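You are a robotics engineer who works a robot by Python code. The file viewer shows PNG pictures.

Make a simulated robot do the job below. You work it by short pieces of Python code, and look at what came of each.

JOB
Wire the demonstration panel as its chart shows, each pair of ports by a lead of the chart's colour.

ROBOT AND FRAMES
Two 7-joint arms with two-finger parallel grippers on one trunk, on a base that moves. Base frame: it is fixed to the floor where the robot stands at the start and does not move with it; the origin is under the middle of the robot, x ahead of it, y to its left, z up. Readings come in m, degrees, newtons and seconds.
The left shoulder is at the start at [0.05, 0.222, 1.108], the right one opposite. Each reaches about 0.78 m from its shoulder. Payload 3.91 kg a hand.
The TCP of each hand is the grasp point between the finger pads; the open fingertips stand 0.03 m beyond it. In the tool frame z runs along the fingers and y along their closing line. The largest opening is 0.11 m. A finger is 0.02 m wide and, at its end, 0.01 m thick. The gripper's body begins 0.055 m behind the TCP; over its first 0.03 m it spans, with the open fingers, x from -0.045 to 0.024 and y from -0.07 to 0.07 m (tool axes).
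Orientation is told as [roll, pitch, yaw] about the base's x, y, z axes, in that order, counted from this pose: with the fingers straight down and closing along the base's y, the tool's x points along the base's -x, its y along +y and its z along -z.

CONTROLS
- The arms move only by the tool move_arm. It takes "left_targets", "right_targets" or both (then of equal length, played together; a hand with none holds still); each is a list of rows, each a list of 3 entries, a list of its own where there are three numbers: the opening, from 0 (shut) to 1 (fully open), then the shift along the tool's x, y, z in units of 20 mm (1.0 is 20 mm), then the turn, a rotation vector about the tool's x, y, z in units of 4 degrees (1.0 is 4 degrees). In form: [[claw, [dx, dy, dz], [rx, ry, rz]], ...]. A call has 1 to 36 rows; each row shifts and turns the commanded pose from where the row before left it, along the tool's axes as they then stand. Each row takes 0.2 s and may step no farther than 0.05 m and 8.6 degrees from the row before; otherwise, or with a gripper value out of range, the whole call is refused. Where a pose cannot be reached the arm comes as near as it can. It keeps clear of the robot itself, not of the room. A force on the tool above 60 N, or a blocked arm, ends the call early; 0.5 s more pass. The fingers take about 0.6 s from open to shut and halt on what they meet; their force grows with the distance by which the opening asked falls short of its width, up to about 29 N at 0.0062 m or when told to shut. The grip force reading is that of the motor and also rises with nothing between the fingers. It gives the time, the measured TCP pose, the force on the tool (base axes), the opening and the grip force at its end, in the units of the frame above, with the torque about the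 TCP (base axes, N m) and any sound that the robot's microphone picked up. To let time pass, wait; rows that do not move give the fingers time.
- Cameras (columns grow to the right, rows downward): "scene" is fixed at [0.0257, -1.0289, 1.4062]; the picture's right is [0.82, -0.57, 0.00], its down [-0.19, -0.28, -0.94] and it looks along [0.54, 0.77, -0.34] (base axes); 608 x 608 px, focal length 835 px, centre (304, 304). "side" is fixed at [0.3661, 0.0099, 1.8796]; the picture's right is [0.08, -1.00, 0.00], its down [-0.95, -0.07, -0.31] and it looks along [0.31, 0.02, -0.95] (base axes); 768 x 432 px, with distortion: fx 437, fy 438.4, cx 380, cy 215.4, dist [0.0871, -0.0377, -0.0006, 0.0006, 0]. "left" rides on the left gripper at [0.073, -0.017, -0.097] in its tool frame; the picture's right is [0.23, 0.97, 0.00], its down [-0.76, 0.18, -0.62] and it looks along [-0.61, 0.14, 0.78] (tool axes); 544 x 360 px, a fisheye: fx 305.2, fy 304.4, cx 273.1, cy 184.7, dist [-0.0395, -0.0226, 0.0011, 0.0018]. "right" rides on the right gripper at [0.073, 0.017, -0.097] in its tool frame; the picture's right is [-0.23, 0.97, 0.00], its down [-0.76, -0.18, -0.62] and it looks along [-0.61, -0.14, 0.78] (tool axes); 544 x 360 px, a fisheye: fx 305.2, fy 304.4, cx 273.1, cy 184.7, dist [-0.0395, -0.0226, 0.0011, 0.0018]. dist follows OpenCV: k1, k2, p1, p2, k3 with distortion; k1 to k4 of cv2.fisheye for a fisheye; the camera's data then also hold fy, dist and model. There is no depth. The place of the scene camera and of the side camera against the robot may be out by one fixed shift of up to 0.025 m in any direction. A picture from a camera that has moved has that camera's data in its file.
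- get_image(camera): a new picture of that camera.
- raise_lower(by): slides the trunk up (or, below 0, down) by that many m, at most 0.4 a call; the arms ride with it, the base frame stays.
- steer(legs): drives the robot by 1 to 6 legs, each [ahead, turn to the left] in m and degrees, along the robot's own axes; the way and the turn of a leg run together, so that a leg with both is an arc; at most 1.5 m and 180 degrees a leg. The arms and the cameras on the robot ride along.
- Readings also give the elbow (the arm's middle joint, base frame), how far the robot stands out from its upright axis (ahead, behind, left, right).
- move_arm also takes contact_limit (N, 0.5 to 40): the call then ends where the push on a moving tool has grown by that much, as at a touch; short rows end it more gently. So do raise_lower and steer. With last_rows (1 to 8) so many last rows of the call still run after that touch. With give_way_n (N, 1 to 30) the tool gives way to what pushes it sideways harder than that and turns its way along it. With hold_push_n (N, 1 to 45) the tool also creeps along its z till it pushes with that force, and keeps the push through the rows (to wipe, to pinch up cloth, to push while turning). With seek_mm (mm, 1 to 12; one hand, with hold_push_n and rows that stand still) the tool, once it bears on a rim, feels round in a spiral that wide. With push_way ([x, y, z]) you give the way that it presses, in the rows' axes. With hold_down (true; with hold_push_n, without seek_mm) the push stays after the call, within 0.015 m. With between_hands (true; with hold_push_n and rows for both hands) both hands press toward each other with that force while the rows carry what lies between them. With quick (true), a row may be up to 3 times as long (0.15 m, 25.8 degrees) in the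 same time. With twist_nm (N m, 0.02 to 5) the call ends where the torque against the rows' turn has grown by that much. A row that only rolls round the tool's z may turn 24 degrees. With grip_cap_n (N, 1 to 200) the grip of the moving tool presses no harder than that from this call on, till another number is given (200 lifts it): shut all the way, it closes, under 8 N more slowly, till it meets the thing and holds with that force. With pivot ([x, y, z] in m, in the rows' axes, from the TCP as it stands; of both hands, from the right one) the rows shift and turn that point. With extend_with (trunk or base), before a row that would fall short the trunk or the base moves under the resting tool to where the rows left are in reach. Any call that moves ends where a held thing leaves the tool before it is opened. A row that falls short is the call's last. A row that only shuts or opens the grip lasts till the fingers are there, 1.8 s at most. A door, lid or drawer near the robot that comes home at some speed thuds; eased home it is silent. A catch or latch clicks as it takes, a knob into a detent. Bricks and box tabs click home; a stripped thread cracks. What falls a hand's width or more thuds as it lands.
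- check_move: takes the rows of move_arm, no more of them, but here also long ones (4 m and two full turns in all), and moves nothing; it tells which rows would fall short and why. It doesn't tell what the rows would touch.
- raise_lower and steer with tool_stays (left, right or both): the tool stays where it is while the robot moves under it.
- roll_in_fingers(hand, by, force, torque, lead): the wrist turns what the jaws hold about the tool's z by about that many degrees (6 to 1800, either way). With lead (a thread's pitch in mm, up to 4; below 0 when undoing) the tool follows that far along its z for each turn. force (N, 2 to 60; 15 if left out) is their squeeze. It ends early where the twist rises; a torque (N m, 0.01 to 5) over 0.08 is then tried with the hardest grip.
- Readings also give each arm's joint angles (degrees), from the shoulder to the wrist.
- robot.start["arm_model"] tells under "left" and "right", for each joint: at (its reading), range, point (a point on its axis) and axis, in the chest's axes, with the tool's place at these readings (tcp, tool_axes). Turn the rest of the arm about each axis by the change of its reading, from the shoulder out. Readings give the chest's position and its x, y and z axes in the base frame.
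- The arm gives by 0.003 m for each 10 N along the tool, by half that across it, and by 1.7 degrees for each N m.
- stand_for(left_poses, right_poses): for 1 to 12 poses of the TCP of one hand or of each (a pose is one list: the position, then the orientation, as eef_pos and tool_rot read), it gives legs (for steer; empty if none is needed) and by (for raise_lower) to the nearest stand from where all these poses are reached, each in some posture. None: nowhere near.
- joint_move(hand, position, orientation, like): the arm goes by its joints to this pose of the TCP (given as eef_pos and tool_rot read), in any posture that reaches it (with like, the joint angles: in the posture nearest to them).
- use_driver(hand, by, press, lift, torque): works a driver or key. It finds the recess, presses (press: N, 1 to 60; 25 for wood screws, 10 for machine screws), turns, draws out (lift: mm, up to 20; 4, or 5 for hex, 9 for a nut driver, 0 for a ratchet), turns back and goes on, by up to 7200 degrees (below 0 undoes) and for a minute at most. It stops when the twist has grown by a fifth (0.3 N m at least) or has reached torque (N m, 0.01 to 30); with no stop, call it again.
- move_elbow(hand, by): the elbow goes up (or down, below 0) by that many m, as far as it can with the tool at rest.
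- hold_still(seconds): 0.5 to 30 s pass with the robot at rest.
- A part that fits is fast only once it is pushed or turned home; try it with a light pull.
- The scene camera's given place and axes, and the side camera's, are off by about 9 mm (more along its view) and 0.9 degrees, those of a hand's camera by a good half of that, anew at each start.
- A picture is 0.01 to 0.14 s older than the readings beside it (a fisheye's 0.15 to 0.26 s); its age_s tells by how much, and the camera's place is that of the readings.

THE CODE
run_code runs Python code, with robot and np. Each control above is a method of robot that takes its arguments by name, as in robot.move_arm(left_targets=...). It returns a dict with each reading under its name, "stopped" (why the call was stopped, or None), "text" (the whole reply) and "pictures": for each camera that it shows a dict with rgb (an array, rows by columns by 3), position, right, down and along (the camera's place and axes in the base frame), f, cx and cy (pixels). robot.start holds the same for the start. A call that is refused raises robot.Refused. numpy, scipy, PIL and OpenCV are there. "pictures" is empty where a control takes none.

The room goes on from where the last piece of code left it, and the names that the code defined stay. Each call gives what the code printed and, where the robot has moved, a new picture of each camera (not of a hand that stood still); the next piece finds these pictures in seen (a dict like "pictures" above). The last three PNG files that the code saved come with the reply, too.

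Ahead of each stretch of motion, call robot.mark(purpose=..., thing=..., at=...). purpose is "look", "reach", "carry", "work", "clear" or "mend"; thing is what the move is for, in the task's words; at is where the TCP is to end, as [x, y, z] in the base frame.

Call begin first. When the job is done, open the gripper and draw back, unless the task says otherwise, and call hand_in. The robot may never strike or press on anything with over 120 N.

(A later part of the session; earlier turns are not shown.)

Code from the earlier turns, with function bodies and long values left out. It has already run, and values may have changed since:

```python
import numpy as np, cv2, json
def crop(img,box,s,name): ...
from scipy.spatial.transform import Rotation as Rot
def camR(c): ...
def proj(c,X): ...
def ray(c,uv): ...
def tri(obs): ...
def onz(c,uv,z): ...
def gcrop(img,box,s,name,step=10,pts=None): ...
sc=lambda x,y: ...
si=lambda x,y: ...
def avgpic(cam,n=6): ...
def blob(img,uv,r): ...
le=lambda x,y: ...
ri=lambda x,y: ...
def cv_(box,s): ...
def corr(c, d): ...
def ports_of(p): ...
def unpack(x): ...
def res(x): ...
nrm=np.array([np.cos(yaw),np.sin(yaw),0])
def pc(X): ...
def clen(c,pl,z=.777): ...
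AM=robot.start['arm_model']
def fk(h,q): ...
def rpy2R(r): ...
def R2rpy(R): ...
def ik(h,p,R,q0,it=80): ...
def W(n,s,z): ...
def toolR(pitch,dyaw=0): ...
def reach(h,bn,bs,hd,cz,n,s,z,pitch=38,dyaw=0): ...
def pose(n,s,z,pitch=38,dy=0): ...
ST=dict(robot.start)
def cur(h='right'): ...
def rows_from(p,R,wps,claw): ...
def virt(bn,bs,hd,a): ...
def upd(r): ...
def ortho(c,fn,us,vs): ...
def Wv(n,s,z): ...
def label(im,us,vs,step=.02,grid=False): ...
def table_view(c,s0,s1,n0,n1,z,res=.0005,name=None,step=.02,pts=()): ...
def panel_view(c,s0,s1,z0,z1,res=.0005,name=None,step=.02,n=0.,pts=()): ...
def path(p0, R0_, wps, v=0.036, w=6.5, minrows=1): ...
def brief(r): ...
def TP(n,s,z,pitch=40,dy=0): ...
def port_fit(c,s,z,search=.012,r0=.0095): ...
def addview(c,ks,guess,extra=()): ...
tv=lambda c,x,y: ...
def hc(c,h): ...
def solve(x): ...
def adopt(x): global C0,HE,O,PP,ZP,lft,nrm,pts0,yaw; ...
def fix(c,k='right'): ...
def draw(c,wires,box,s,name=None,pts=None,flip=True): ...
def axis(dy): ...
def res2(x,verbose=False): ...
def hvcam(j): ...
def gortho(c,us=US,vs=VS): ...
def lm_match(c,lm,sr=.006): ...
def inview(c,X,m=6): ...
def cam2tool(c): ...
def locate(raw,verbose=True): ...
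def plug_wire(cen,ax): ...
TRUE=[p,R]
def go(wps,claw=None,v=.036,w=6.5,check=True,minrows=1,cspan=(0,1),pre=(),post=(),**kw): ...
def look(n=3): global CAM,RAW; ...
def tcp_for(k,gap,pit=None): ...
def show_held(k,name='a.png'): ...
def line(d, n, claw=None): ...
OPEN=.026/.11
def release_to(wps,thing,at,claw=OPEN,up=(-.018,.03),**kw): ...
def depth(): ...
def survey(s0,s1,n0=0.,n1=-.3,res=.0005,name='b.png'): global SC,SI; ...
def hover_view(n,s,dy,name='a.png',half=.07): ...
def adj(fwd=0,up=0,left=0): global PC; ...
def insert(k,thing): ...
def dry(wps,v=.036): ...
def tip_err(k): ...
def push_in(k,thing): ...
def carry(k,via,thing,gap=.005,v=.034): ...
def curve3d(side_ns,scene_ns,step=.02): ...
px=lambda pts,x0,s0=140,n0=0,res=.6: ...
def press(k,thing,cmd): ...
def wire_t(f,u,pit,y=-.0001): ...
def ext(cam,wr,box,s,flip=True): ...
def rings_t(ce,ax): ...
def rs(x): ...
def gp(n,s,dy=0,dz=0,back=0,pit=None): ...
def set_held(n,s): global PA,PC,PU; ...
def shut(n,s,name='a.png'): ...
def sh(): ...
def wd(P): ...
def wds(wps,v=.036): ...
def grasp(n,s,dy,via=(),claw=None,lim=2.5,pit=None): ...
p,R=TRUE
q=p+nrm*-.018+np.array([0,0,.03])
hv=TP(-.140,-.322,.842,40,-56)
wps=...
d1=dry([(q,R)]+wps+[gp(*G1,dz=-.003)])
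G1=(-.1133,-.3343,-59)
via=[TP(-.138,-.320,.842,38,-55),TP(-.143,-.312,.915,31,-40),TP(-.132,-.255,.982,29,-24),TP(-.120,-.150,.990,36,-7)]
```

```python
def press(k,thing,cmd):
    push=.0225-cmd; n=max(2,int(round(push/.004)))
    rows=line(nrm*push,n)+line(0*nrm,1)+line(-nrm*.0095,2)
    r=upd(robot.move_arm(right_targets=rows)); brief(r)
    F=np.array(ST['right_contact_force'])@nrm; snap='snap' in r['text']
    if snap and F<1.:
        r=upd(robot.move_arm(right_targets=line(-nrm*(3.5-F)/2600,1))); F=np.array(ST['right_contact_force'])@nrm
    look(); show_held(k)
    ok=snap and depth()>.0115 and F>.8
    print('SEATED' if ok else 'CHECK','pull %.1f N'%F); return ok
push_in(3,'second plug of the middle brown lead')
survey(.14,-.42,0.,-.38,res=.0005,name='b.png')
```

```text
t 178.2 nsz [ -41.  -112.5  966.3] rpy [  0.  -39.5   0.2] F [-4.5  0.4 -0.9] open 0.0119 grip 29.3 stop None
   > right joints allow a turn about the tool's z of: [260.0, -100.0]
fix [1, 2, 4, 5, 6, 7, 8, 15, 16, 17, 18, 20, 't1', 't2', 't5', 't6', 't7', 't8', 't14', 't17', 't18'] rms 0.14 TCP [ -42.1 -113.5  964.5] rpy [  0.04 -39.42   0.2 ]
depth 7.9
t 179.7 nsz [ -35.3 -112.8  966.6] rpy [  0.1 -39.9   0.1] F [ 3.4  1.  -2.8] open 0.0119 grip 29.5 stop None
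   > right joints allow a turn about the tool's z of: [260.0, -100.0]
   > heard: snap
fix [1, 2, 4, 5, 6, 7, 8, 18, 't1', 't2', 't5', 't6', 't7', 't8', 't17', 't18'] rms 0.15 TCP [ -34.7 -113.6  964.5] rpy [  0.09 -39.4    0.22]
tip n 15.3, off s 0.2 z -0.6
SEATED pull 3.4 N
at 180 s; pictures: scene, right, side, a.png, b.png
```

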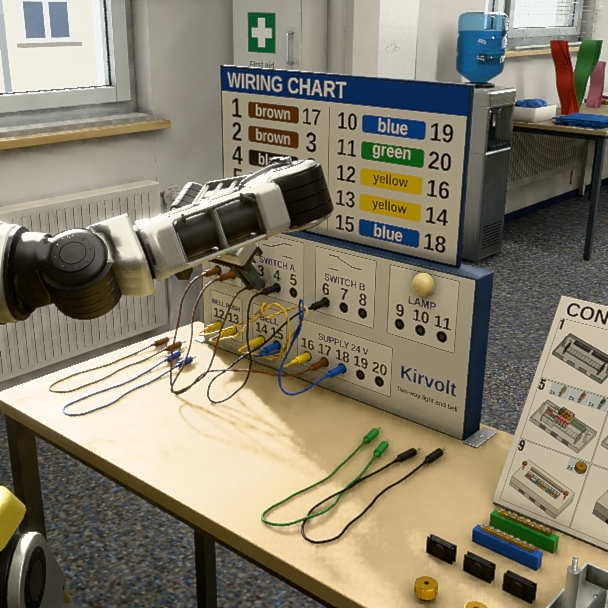

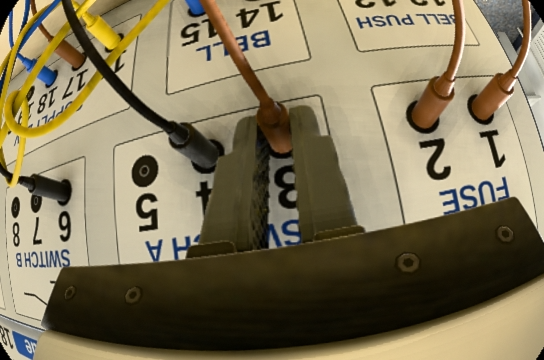

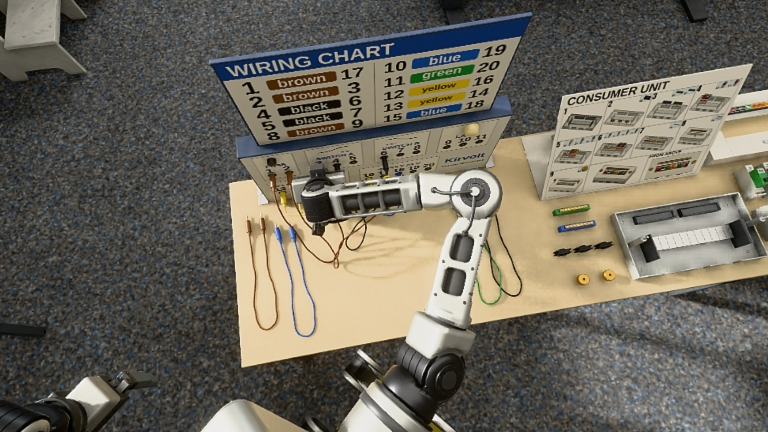

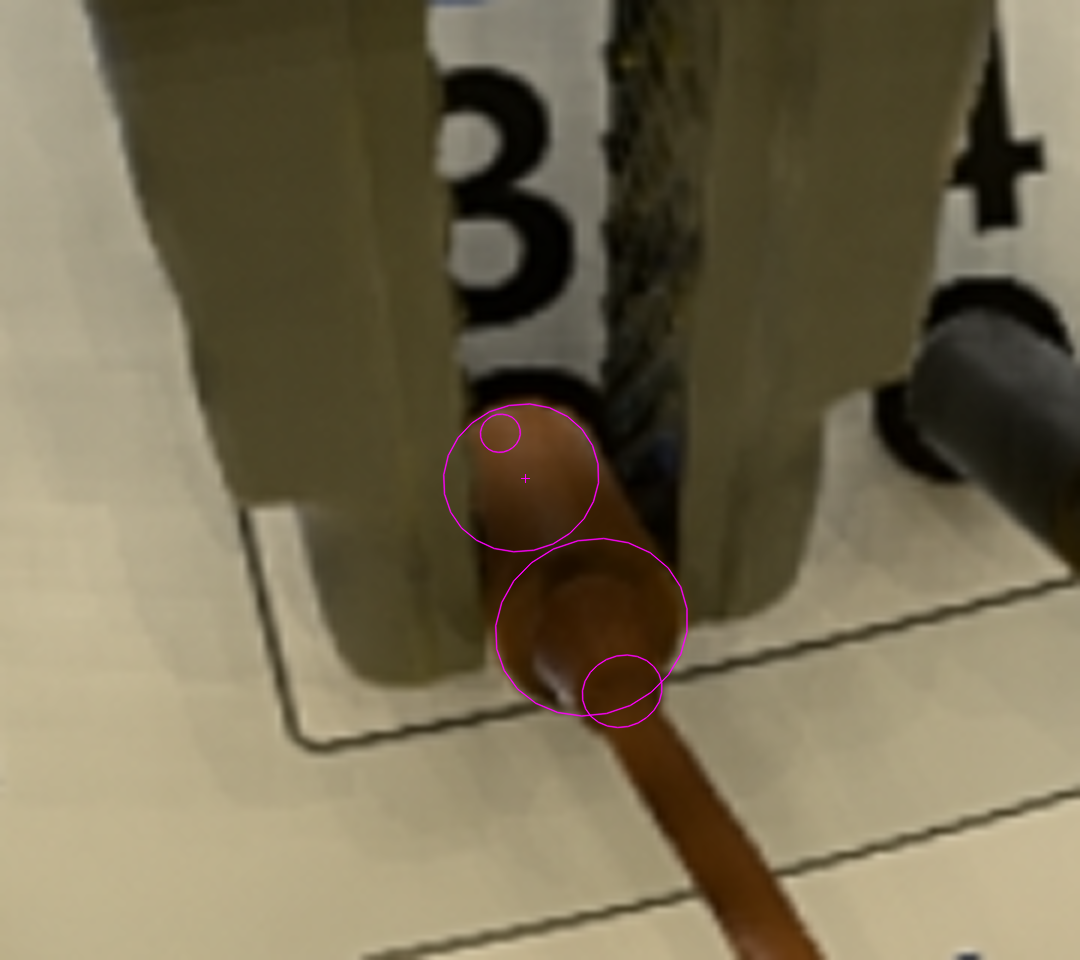

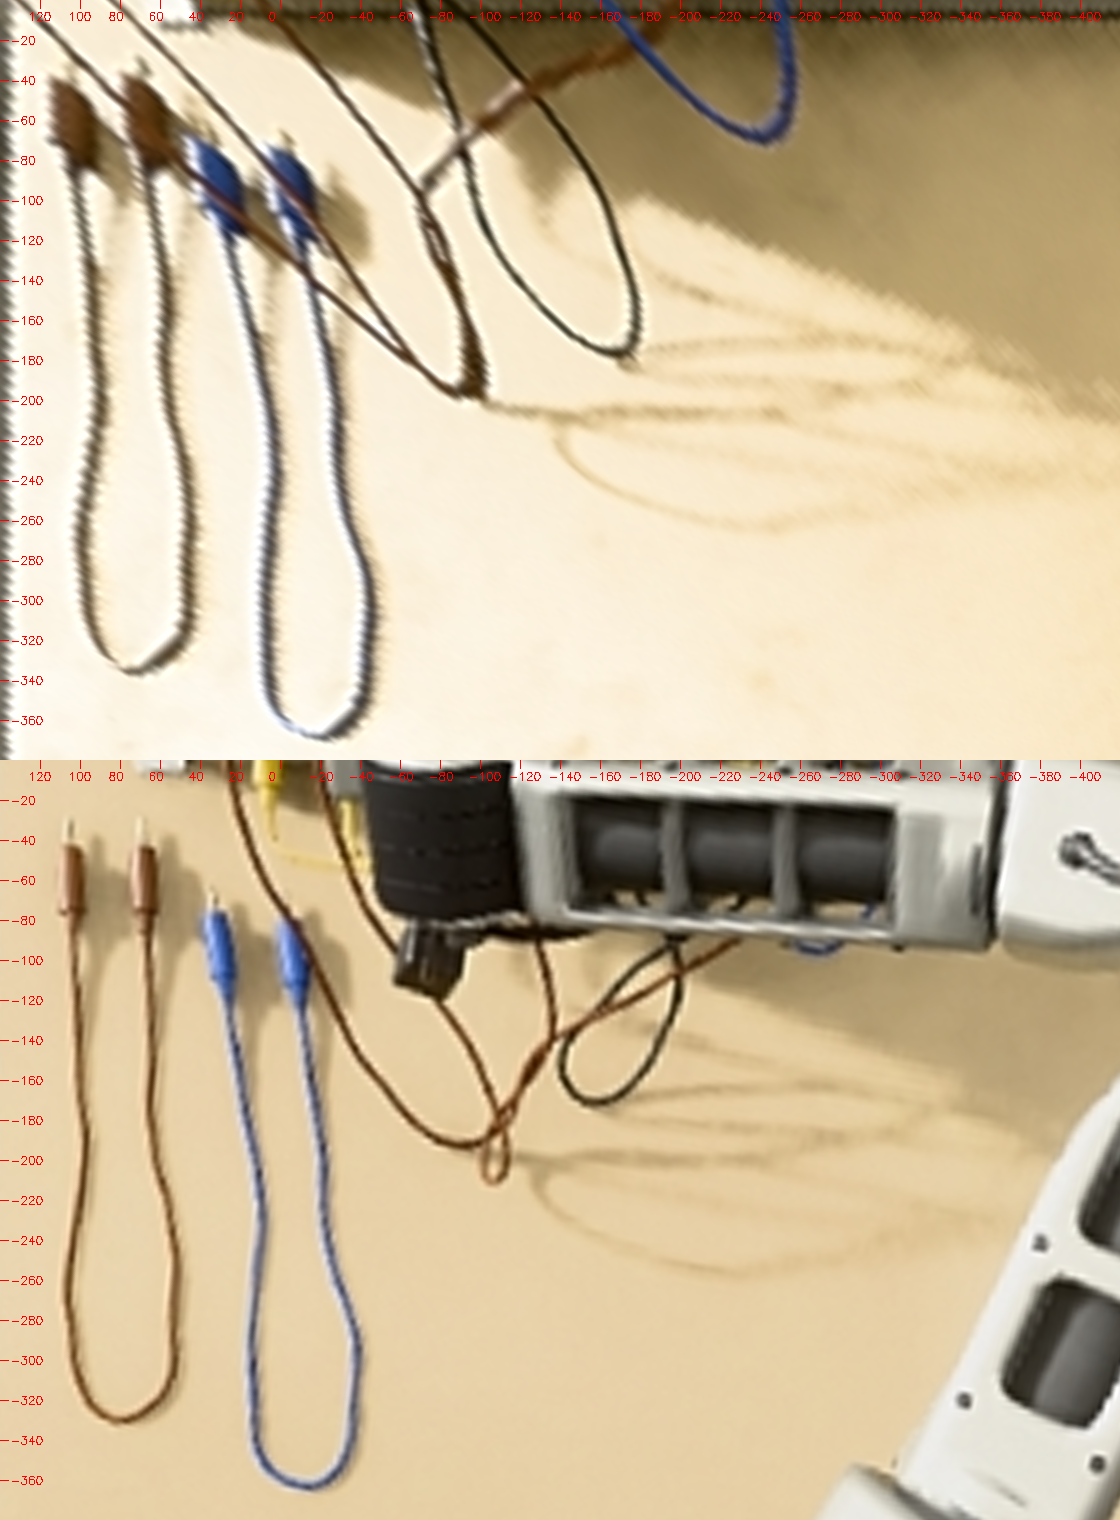

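```python
print(curve3d([(-20,20),(-50,10),(-80,-5),(-120,-25),(-150,-42),(-180,-65),(-192,-90),(-185,-108)],[(60,190),(0,122),(-50,65),(-90,30),(-130,-10),(-170,-55),(-195,-85)]))
print(curve3d([(-20,-22),(-60,-38),(-100,-60),(-125,-82),(-160,-102),(-190,-113),(-210,-110)],[(60,130),(0,66),(-50,20),(-100,-8),(-140,-38),(-180,-65),(-198,-90)]))
print(pc(sh()))
B2=(-.0993,-.0057,-12)
p,R=TRUE; q=p+nrm*-.018+np.array([0,0,.03])
hv=TP(-.127,.014,.842,40,-12)
wps=[TP(-.095,-.040,1.003,40,-3),TP(-.125,.045,.965,40,-8),TP(-.135,.048,.890,40,-12),hv]
base=[(q,R)]+wps+[gp(*B2)]
print(wds(base)); print(dry(base))
```

```text
[[-122, -25, 96], [-127, -28, 59], [-141, -36, 48], [-154, -44, 36], [-167, -53, 22], [-177, -63, 2], [-192, -83, 26], [-204, -104, 71]]
[[-105, -57, 95], [-115, -63, 75], [-128, -74, 68], [-142, -86, 68], [-158, -96, 67], [-174, -105, 67], [-191, -112, 63], [-206, -115, 50]]
[[-0.4731 -0.2603  1.1042]]
[345, 333, 331, 342, 357, 379, 394, 396, 402, 402, 394, 397, 399]
right hand would fall short: row 7, 8, 9, 10 (row 7: joint 1, 2 at its end (1 is at the shoulder); short by 0.005 m and 0.0 degrees; another posture o
at 180 s; pictures: scene, side
```

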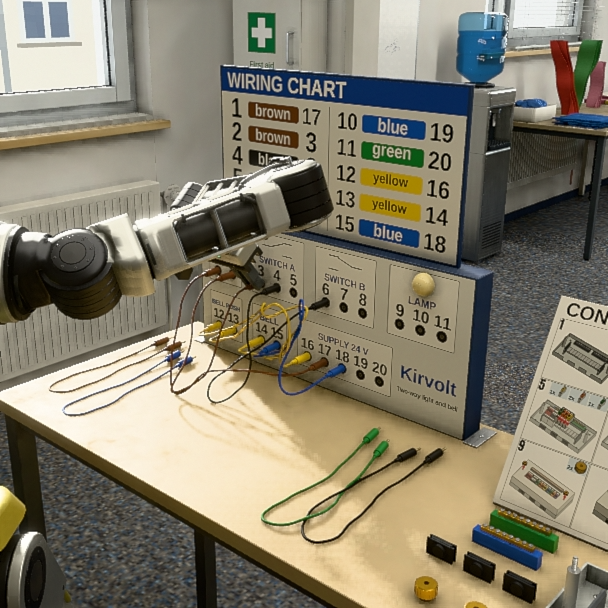

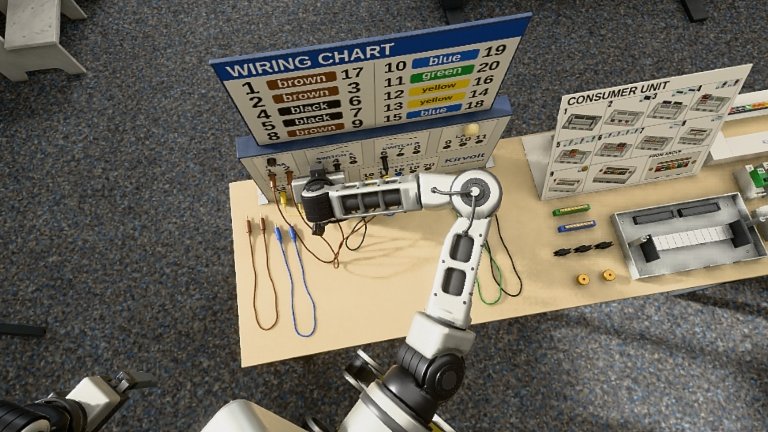

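```python
H1=(-.0904,-.4378,11)
wps=[TP(-.088,-.200,1.008,36,0),TP(-.108,-.340,.990,32,4),TP(-.118,-.425,.920,36,9),gp(*H1,dz=.030,back=.006)]
base=[(q,R)]+wps
print(wds(base)); 
print(robot.check_move(right_targets=rows_from(p,R,path(p,R,base+[gp(*H1)],.04),0.))['text'])
print(robot.check_move(right_targets=rows_from(p,R,path(p,R,base+[gp(*H1),TP(-.105,-.41,.85,40,4),tcp_for(20,.006),tcp_for(20,-.014)],.04),0.))['text'])
```

```text
[344, 333, 313, 292, 281, 274, 274, 278, 283, 289, 299, 308, 319, 333, 338]
every row is in reach
every row is in reach
at 180 s; pictures: scene, side
```

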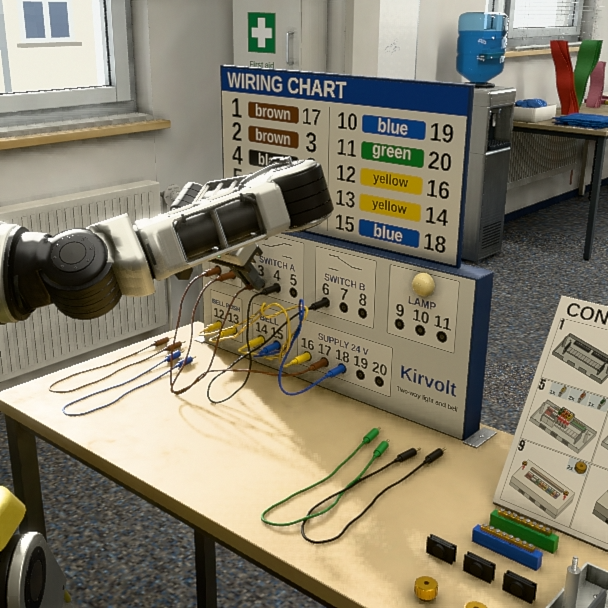

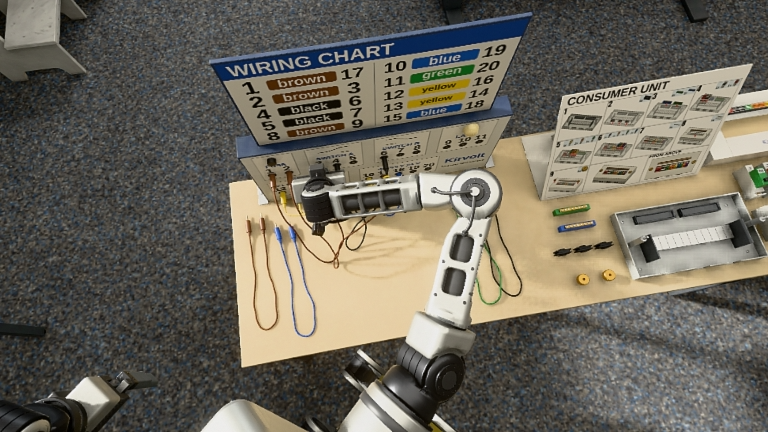

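```python
r=release_to(wps,'first plug of the green lead',gp(*H1)[0],claw=OPEN,v=.04)
look(); hover_view(*H1); print(ST['right_joint angles'],pc(np.array(ST['right_elbow'])))
```

```text
t 184.0 nsz [-116.  -442.3  841.1] rpy [ -0.4 -40.6  11.3] F [ 1.2 -0.7  0.6] open 0.0268 grip 0.0 stop None
   > right joints allow a turn about the tool's z of: [360.0, 0.0]
fix [15, 17, 18, 19, 't16', 't17', 't18'] rms 0.11 TCP [-117.7 -444.1  840. ] rpy [ -0.41 -40.31  11.18]
[-62.6, 32.1, 63.7, 118.4, -120.3, 51.5, -172.7] [[-0.5199 -0.5293  0.9844]]
at 184 s; pictures: scene, right, side, a.png
```

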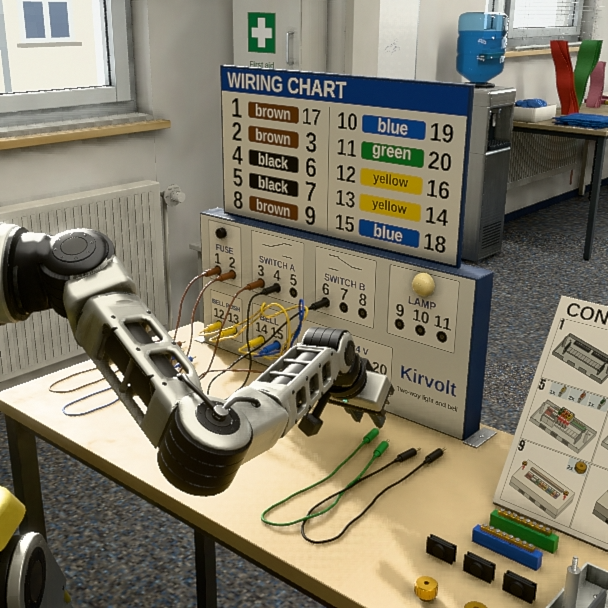

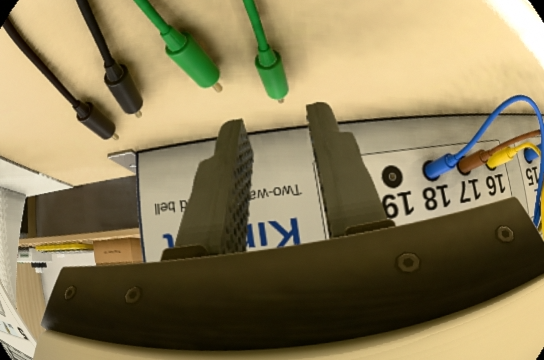

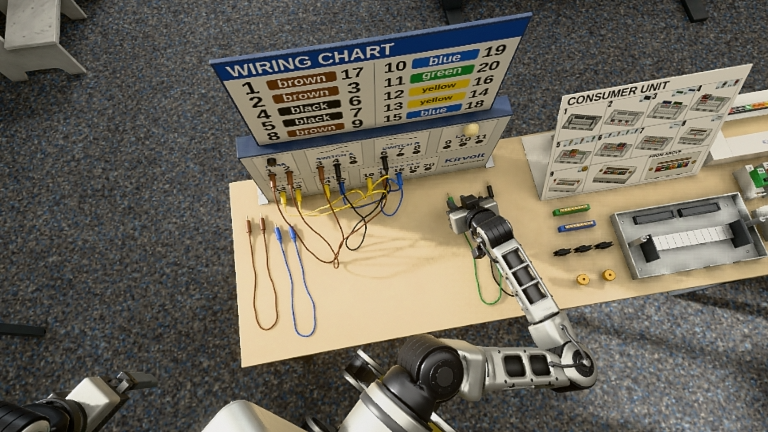

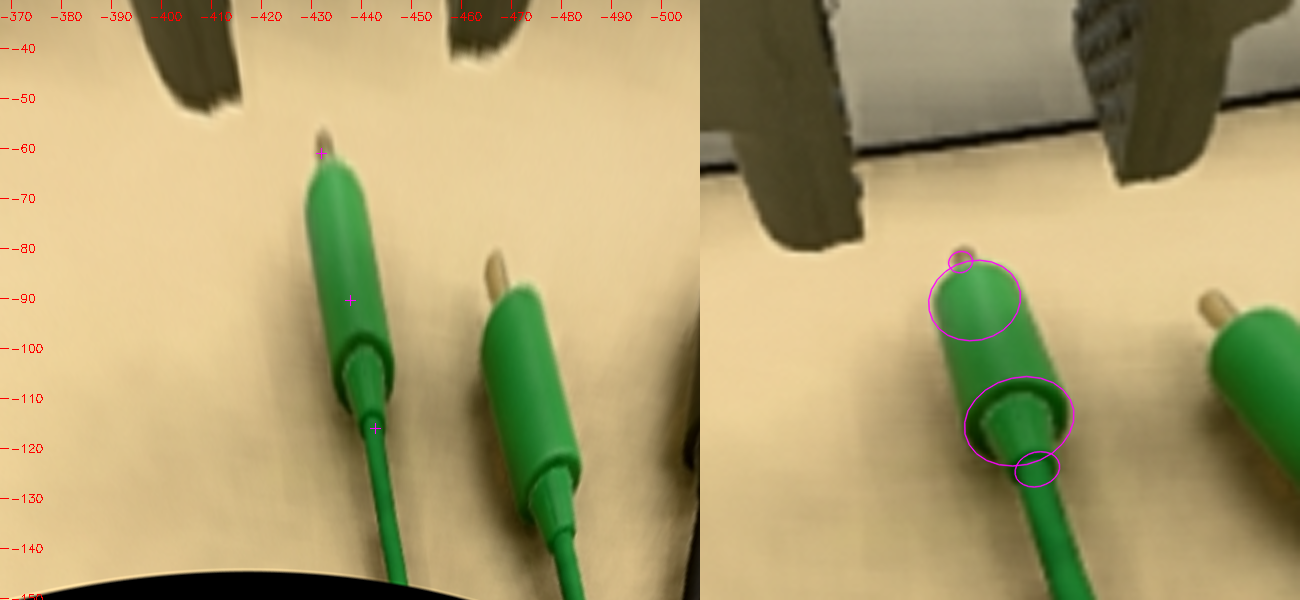

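```python
H1=(-.0900,-.4376,8)
robot.mark(purpose='reach',thing='first plug of the green lead',at=list(map(float,gp(*H1)[0])))
if grasp(*H1): shut(*H1[:2])
print(ST['right_joint angles'],pc(np.array(ST['right_elbow'])))
```

```text
t 186.5 nsz [-106.4 -436.8  809.5] rpy [  0.2 -40.2   8. ] F [-0.5 -0.7  0.9] open 0.0268 grip 0.0 stop stopped in row 10 (right hand): the force on the tool changed by as much as was asked; the commanded pose now lies on the row's line, as far along as the tool got
   > right joints allow a turn about the tool's z of: [360.0, -10.0]
   > stopped in row 10 (right hand): the force on the tool changed by as much as was asked; the commanded pose now lies on the row's line, as far along as the tool got
fix [19] rms 0.02 TCP [-106.2 -439.3  807.1] rpy [  0.28 -39.91   7.8 ]
z 0.8070759796320428 table 0.807
t 187.1 nsz [-106.5 -436.8  809.5] rpy [  0.2 -40.2   8. ] F [-0.  -0.5  0. ] open 0.0116 grip 28.9 stop None
   > right joints allow a turn about the tool's z of: [360.0, -10.0]
fix [19, 20] rms 0.17 TCP [-106.9 -439.7  807.1] rpy [  0.24 -39.9    7.84]
held: fwd 17.0 up -23.9 pitch 39.90
[-58.2, 33.2, 57.0, 114.8, -127.1, 49.5, -167.9] [[-0.5059 -0.5259  0.9669]]
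at 187 s; pictures: scene, right, side, a.png
```

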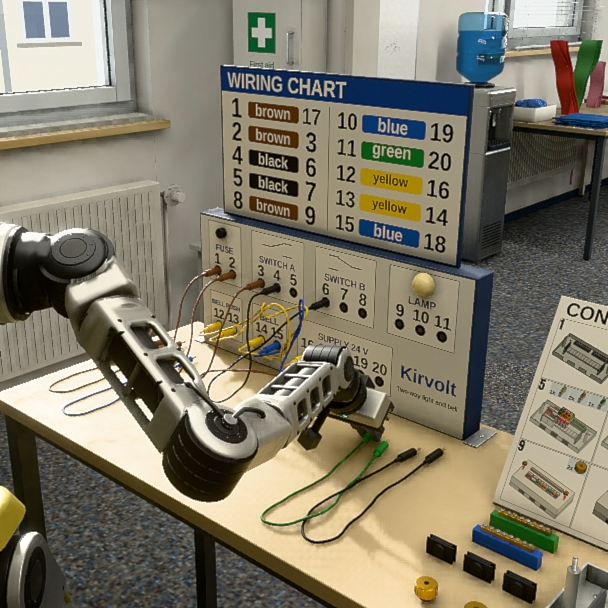

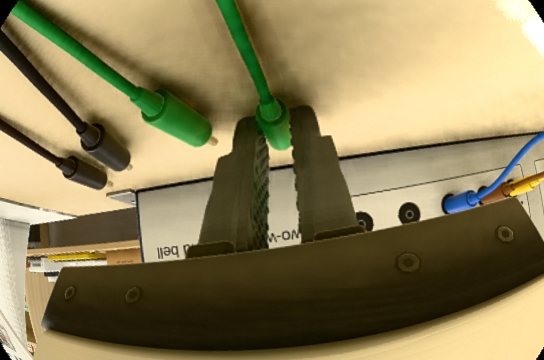

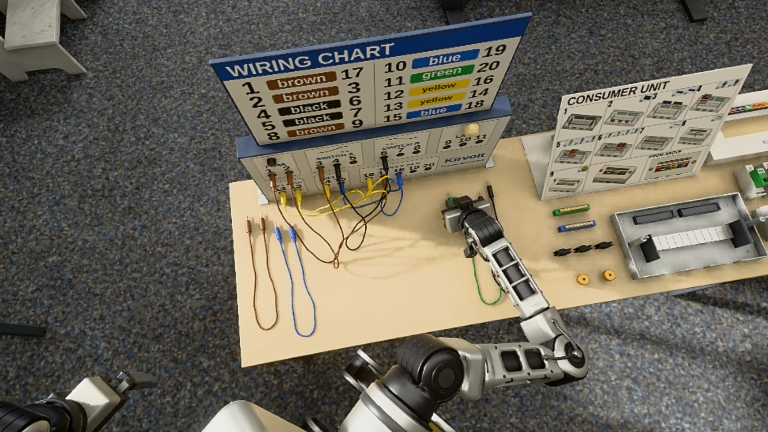

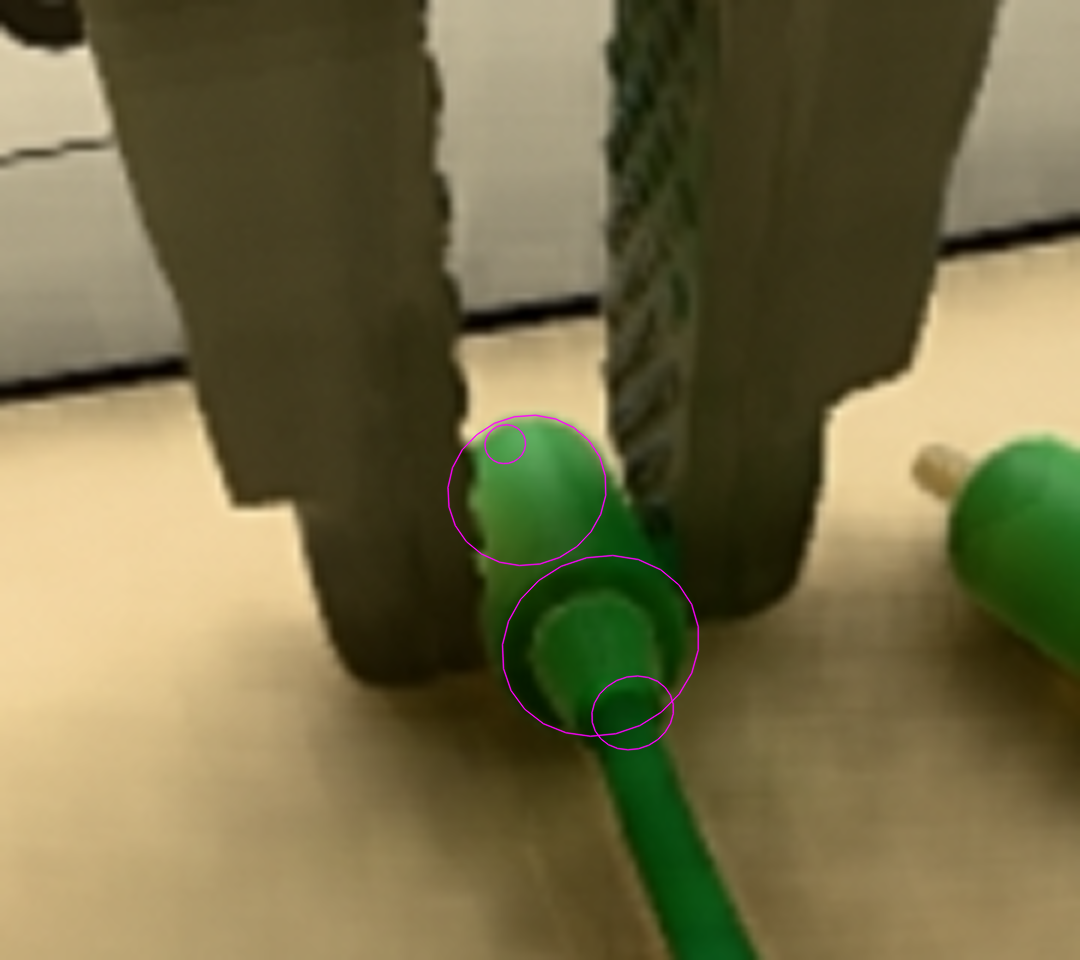

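```python
adj(fwd=.8,up=-.3)
r=carry(20,[TP(-.103,-.428,.830,40,6),TP(-.088,-.398,.852,40,1)],'first plug of the green lead',gap=.006,v=.026)
```

```text
t 189.0 nsz [ -51.3 -383.2  856. ] rpy [ -0.3 -40.3  -0.1] F [-1.6 -0.5 -0.5] open 0.0115 grip 28.8 stop None
   > right joints allow a turn about the tool's z of: [360.0, -40.0]
fix [16, 17, 18, 19, 't16', 't17', 't18', 't30'] rms 0.14 TCP [ -54.2 -385.5  851.8] rpy [ -0.15 -40.08  -0.13]
tip n -6.3, off s -0.1 z -1.2
[-47.7, 46.4, 52.4, 117.1, -139.3, 65.1, -144.3] [[-0.4237 -0.5192  0.9672]]
at 189 s; pictures: scene, right, side, a.png
```

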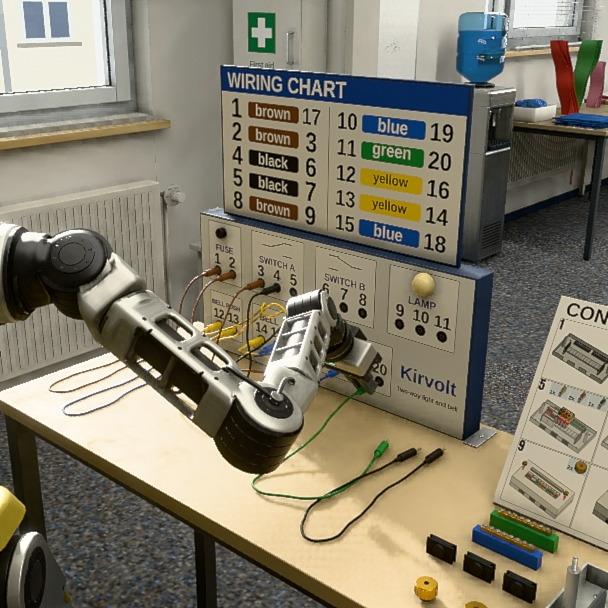

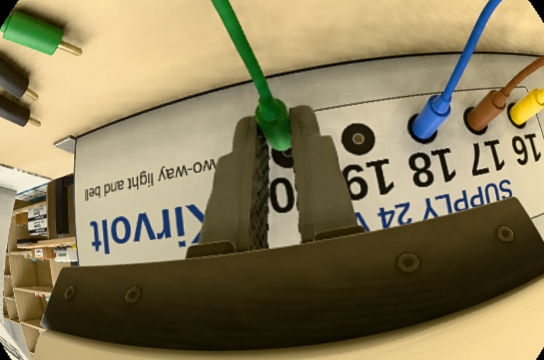

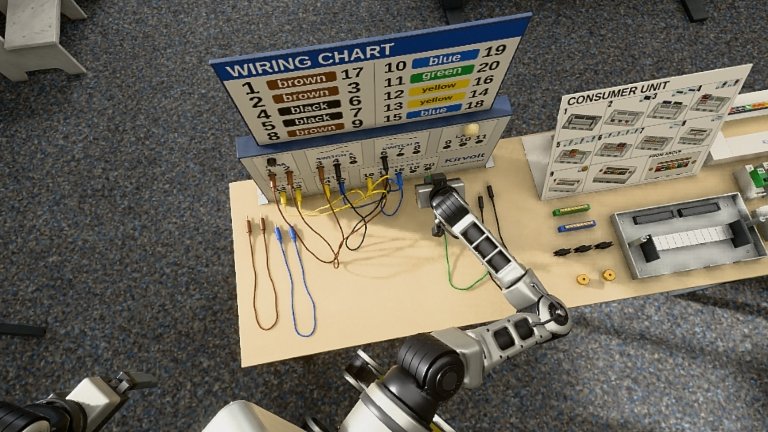

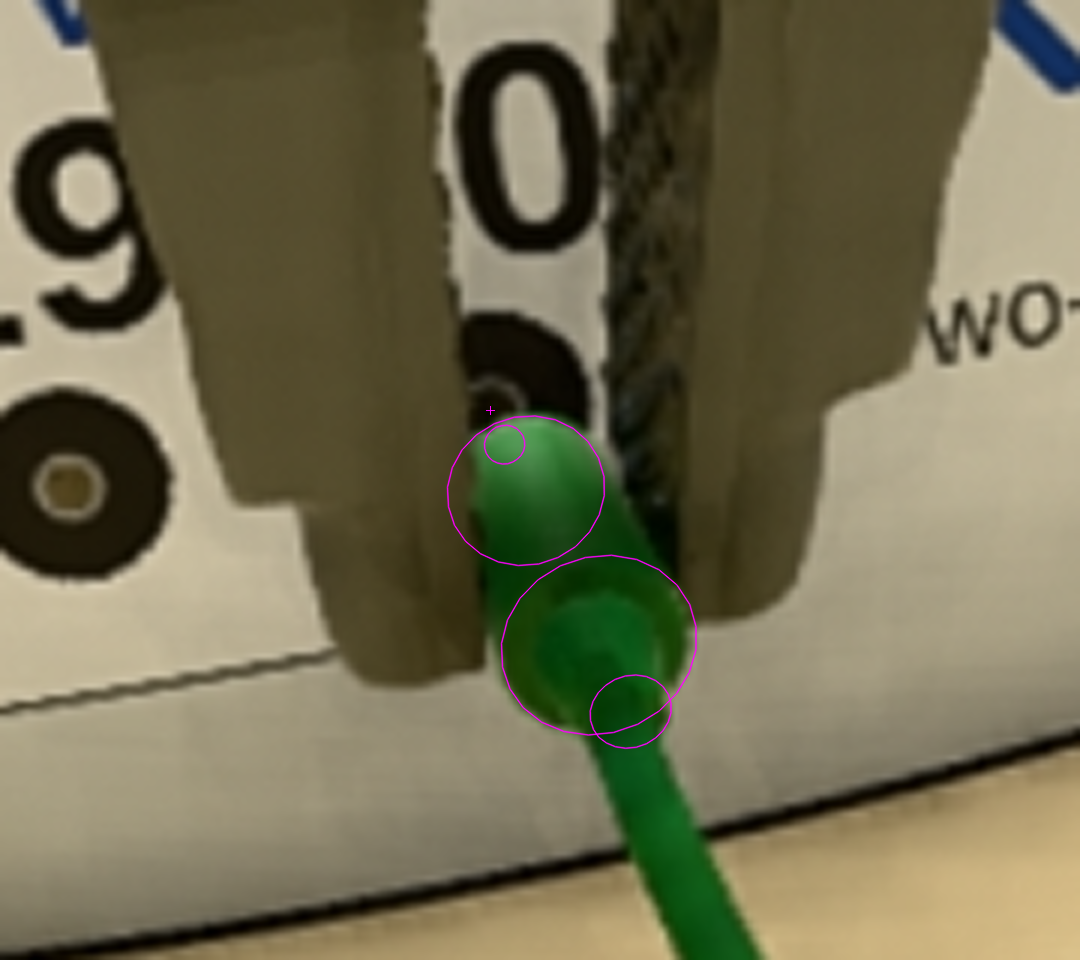

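```python
push_in(20,'first plug of the green lead'); print(ST['right_joint angles'],pc(np.array(ST['right_elbow'])))
```

```text
t 190.5 nsz [ -38.4 -384.3  854.8] rpy [ -0.1 -39.8  -0.1] F [-4.8  1.5 -2. ] open 0.0115 grip 29.1 stop None
   > right joints allow a turn about the tool's z of: [360.0, -40.0]
fix [16, 17, 18, 19, 't17', 't18', 't30'] rms 0.13 TCP [ -38.8 -385.   852.9] rpy [  0.01 -39.8   -0.07]
depth 9.0
t 191.9 nsz [ -31.4 -383.6  856.2] rpy [ -0.2 -40.1  -0. ] F [ 1.   0.8 -2.7] open 0.0115 grip 29.0 stop None
   > right joints allow a turn about the tool's z of: [360.0, -40.0]
   > heard: snap
fix [16, 17, 18, 19, 't17', 't18', 't30'] rms 0.11 TCP [ -32.2 -385.3  852.7] rpy [ -0.09 -39.93  -0.02]
tip n 15.7, off s 0.2 z -0.4
SEATED pull 1.0 N
[-45.9, 49.9, 50.9, 112.6, -137.9, 64.1, -144.6] [[-0.4094 -0.5201  0.9676]]
at 192 s; pictures: scene, right, side, a.png
```

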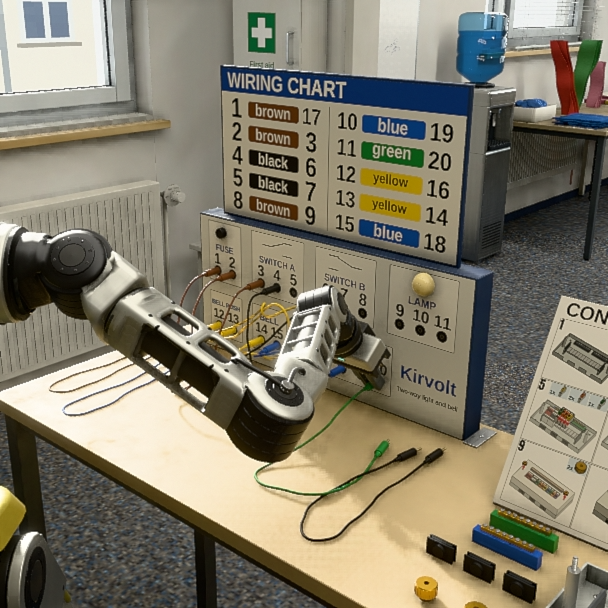

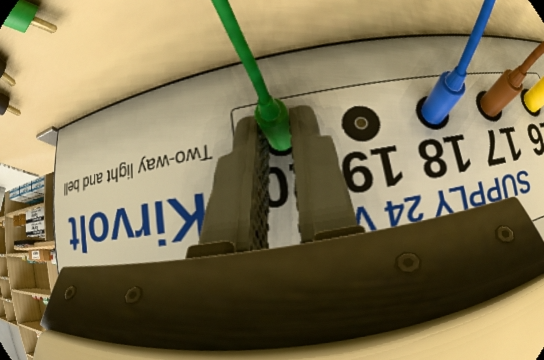

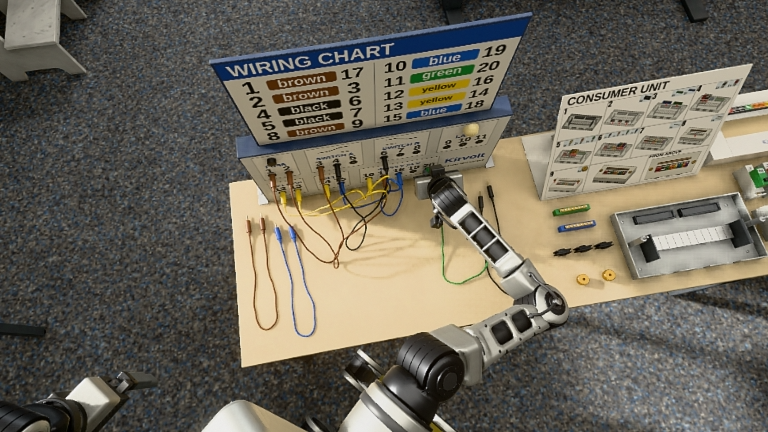

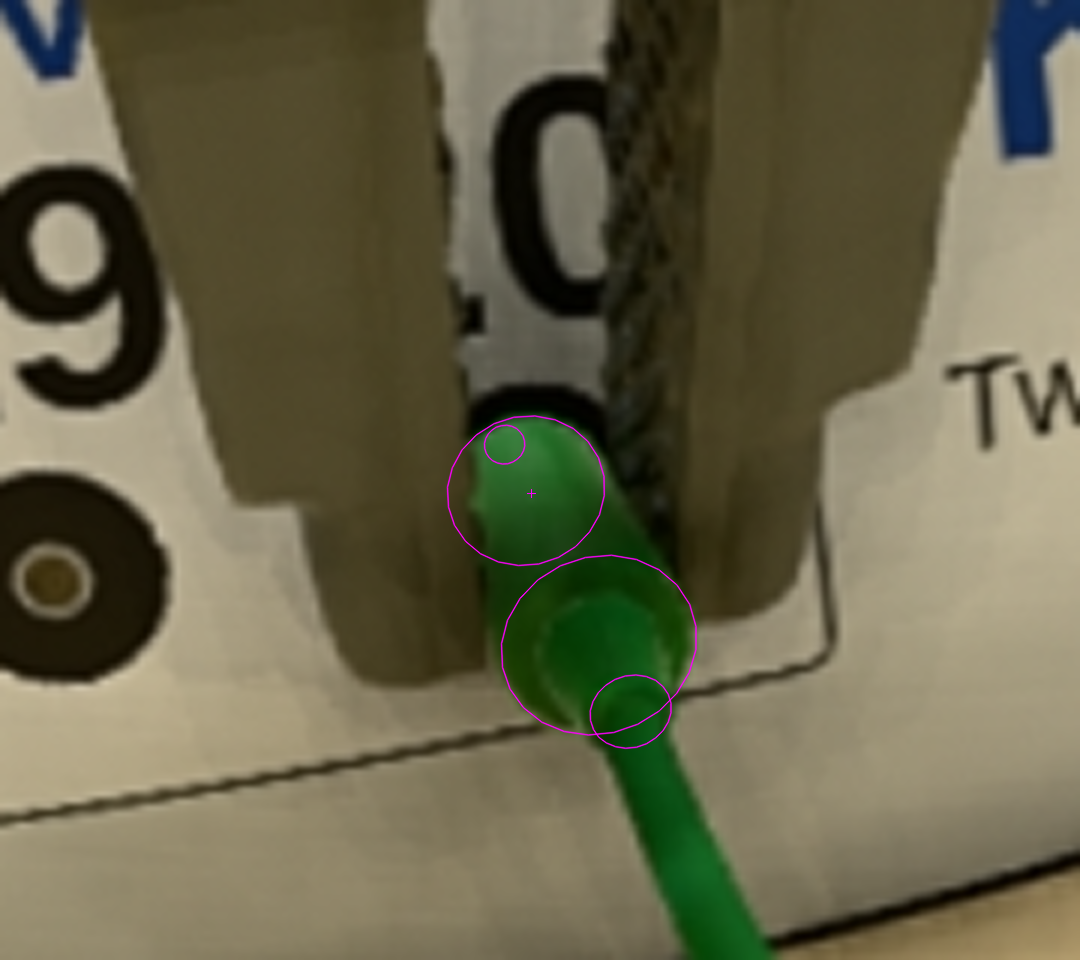

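```python
r=upd(robot.move_arm(right_targets=line(-nrm*.0011,1))); brief(r); look(); print('pull',np.array(ST['right_contact_force'])@nrm,'depth',depth())
B2=(-.0993,-.0057,-12)
p,R=TRUE; q=p+nrm*-.025+np.array([0,0,.03])
hv=TP(-.127,.010,.842,40,-12)
wps=[TP(-.100,-.365,.955,38,0),TP(-.110,-.240,1.003,36,-3),TP(-.112,-.050,1.000,40,-6),TP(-.130,.042,.955,40,-10),TP(-.135,.042,.885,40,-12),hv]
base=[(q,R)]+wps+[gp(*B2)]
print(wds(base,.04)); print(robot.check_move(right_targets=rows_from(p,R,path(p,R,base,.04),0.))['text'])
```

```text
t 192.4 nsz [ -31.5 -383.6  856. ] rpy [ -0.2 -40.3  -0.1] F [ 4.8  1.8 -3.4] open 0.0115 grip 29.3 stop None
   > right joints allow a turn about the tool's z of: [360.0, -40.0]
fix [16, 17, 18, 19, 't17', 't18', 't30'] rms 0.13 TCP [ -32.3 -385.3  852.5] rpy [ -0.1  -40.17  -0.01]
pull 4.7737945562686335 depth 0.015606654356867379
[349, 324, 298, 280, 269, 260, 257, 260, 264, 275, 290, 309, 331, 358, 384, 393, 396, 401, 391, 396, 400]
right hand would fall short: row 16, 17, 18 (row 16: joint 1, 2 at its end (1 is at the shoulder); short by 0.01 m and 1.0 degrees; another posture of the arm reaches the last pose; with extend_with the robot looks for a place from which the rows are in reach)
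at 192 s; pictures: scene, side
```

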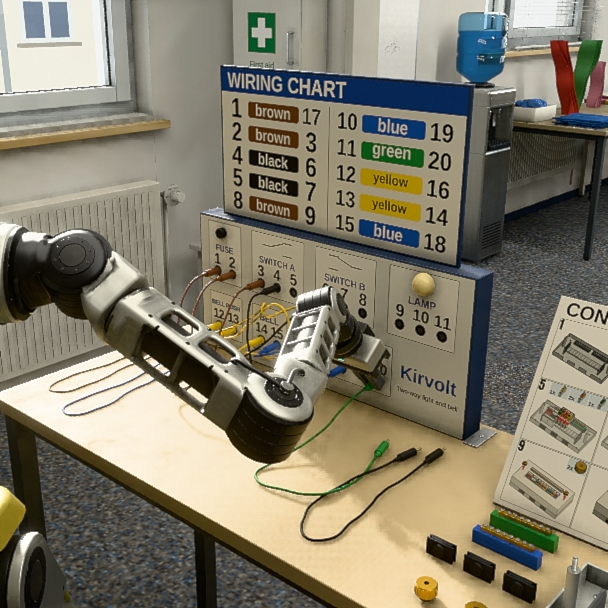

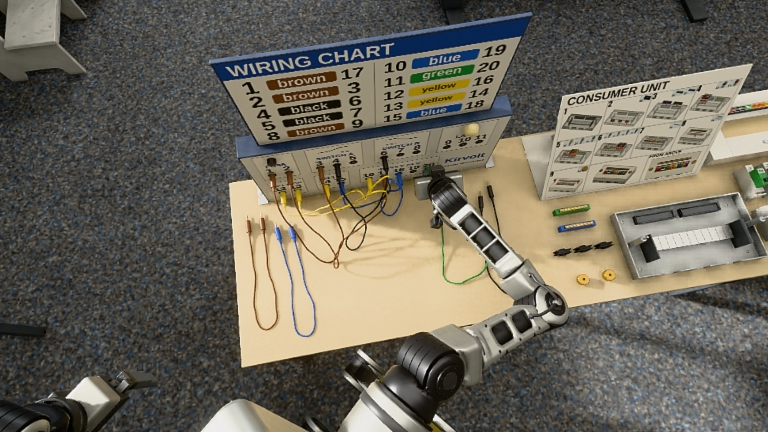

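```python
def sim(q0,pts,dz=0,p0=None,verbose=True,wt=None):
    A=np.array(ST['chest axes']); c=np.array(ST['chest position'])+[0,0,dz]; q=np.array(q0,float); out=[]
    rg=np.array(AM['right']['range'])
    for P in pts:
        pp=A@(P[0]-c); RR=A@P[1]
        for _ in range(60):
            t,Rr,ps,axs=fk('right',q)
            e=np.r_[pp-t,.2*Rot.from_matrix(RR@Rr.T).as_rotvec()]
            if np.linalg.norm(e)<3e-4: break
            J=np.r_[np.cross(axs,t-ps).T,.2*axs.T]; free=np.ones(7)
            for _2 in range(2):
                Jf=J*free; dq=np.degrees(Jf.T@np.linalg.solve(Jf@Jf.T+1e-4*np.eye(6),e))
                free=free*~(((q<=rg[:,0]+1)&(dq<0))|((q>=rg[:,1]-1)&(dq>0)))
            dq*=min(1,3/max(1e-9,np.abs(dq).max())); q=np.clip(q+dq,rg[:,0]+1,rg[:,1]-1)
        el=pc(c+A.T@ps[3])[0]; out.append((q.copy(),np.linalg.norm(e),el))
        if verbose: print(np.round(pc(P[0])[0]*1e3).astype(int),np.round(q).astype(int),'err %.0f'%(np.linalg.norm(e)*1e3),np.round(el*1e3).astype(int))
    return out
print('check: port 3 -> H1')
P3=TP(-.0347,-.1136,.9645)
o=sim([-48,116,42,115,-120,73,-84],path(P3[0],P3[1],[TP(-.053,-.1136,.995),TP(-.088,-.200,1.008,36,0),TP(-.108,-.340,.990,32,4),TP(-.118,-.425,.920,36,9),gp(-.0904,-.4378,11,dz=.030,back=.006)],.04),verbose=False); print(np.round(o[-1][0]))
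print('now -> B2')
o=sim(ST['right_joint angles'],path(p,R,base,.04))
print('trunk +0.12')
o=sim(ST['right_joint angles'],path(p,R,base,.04),dz=.12)
```

```text
check: port 3 -> H1
[ -65.   34.   63.  117. -120.   49. -171.]
now -> B2
[ -41 -385  862] [ -47   49   53  115 -137   65 -145] err 0 [-416 -520  970]
[ -61 -385  888] [ -50   46   59  121 -135   70 -146] err 0 [-429 -523  972]
[ -84 -379  922] [ -51   46   66  127 -131   78 -145] err 0 [-434 -526  977]
[ -99 -367  952] [ -51   48   71  131 -127   85 -143] err 0 [-425 -528  983]
[-104 -347  971] [ -50   52   72  133 -125   91 -137] err 0 [-404 -527  993]
[-107 -312  988] [ -48   60   71  135 -124   96 -128] err 0 [-368 -523 1012]
[-109 -272 1000] [ -47   70   67  136 -122   99 -117] err 0 [-328 -512 1041]
[-110 -234 1003] [ -47   80   63  135 -120   99 -106] err 0 [-293 -495 1074]
[-111 -197 1003] [ -48   90   60  134 -119   97  -96] err 0 [-264 -472 1107]
[-111 -160 1003] [ -50  100   59  132 -117   95  -87] err 0 [-239 -439 1140]
[-111 -122 1002] [ -53  110   59  129 -116   94  -79] err 0 [-218 -400 1167]
[-111  -85 1001] [ -56  119   60  124 -114   93  -73] err 0 [-205 -359 1186]
[-112  -50 1000] [ -58  127   61  119 -113   92  -69] err 0 [-197 -319 1197]
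[-117   -9  992] [ -62  136   62  113 -111   92  -65] err 0 [-193 -271 1202]
[-125   29  973] [ -65  145   61  106 -110   90  -61] err 0 [-195 -224 1203]
[-131   42  950] [ -65  146   58  107 -110   86  -57] err 13 [-196 -218 1203]
[-134   42  913] [ -65  146   52  109 -112   79  -53] err 26 [-195 -219 1201]
[-135   40  877] [ -65  146   46  110 -114   73  -49] err 38 [-194 -220 1200]
[-129   14  848] [ -65  146   40  111 -117   69  -45] err 34 [-194 -221 1198]
[-121    1  819] [ -65  146   34  111 -120   63  -42] err 41 [-193 -222 1196]
[-117   -2  807] [ -65  146   32  111 -121   60  -41] err 46 [-193 -222 1196]
trunk +0.12
[ -41 -385  862] [ -40   44   33  102 -150   48 -142] err 0 [-423 -500 1056]
[ -61 -385  888] [ -46   42   39  110 -149   52 -142] err 0 [-442 -510 1066]
[ -84 -379  922] [ -50   41   45  118 -146   58 -141] err 0 [-456 -518 1077]
[ -99 -367  952] [ -52   41   50  125 -144   65 -140] err 0 [-459 -522 1084]
[-104 -347  971] [ -51   44   50  129 -143   71 -135] err 0 [-445 -522 1086]
[-107 -312  988] [ -47   49   46  133 -145   79 -128] err 0 [-414 -518 1088]
[-109 -272 1000] [ -40   57   38  135 -145   85 -118] err 0 [-370 -509 1099]
[-110 -234 1003] [ -32   67   26  135 -145   89 -106] err 0 [-323 -496 1122]
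[-111 -197 1003] [ -12   79    0  133 -143   88  -92] err 0 [-276 -474 1163]
[-111 -160 1003] [  11   66  -18  131 -150   99  -97] err 0 [-264 -433 1103]
[-111 -122 1002] [  22   56  -26  127 -156  106  -99] err 0 [-254 -388 1070]
[-111  -85 1001] [  29   48  -33  123 -161  110 -100] err 0 [-246 -346 1053]
[-112  -50 1000] [  37   44  -41  118 -163  111  -97] err 0 [-235 -311 1055]
[-117   -9  992] [  44   38  -50  110 -163  112  -91] err 0 [-226 -271 1060]
[-125   29  973] [  49   33  -57  103 -163  111  -86] err 0 [-225 -235 1063]
[-131   42  950] [  50   30  -62   98 -163  109  -82] err 0 [-227 -222 1062]
[-134   42  913] [  49   30  -67   95 -163  104  -77] err 0 [-231 -222 1057]
[-135   40  877] [  49   30  -72   90 -163   99  -73] err 0 [-234 -221 1053]
[-129   14  848] [  47   33  -75   91 -163   95  -70] err 0 [-232 -243 1052]
[-121    1  819] [  47   34  -78   87 -163   89  -67] err 0 [-232 -249 1051]
[-117   -2  807] [  47   34  -80   85 -163   87  -66] err 0 [-233 -249 1050]
at 192 s; pictures: none, as the robot has not moved
```

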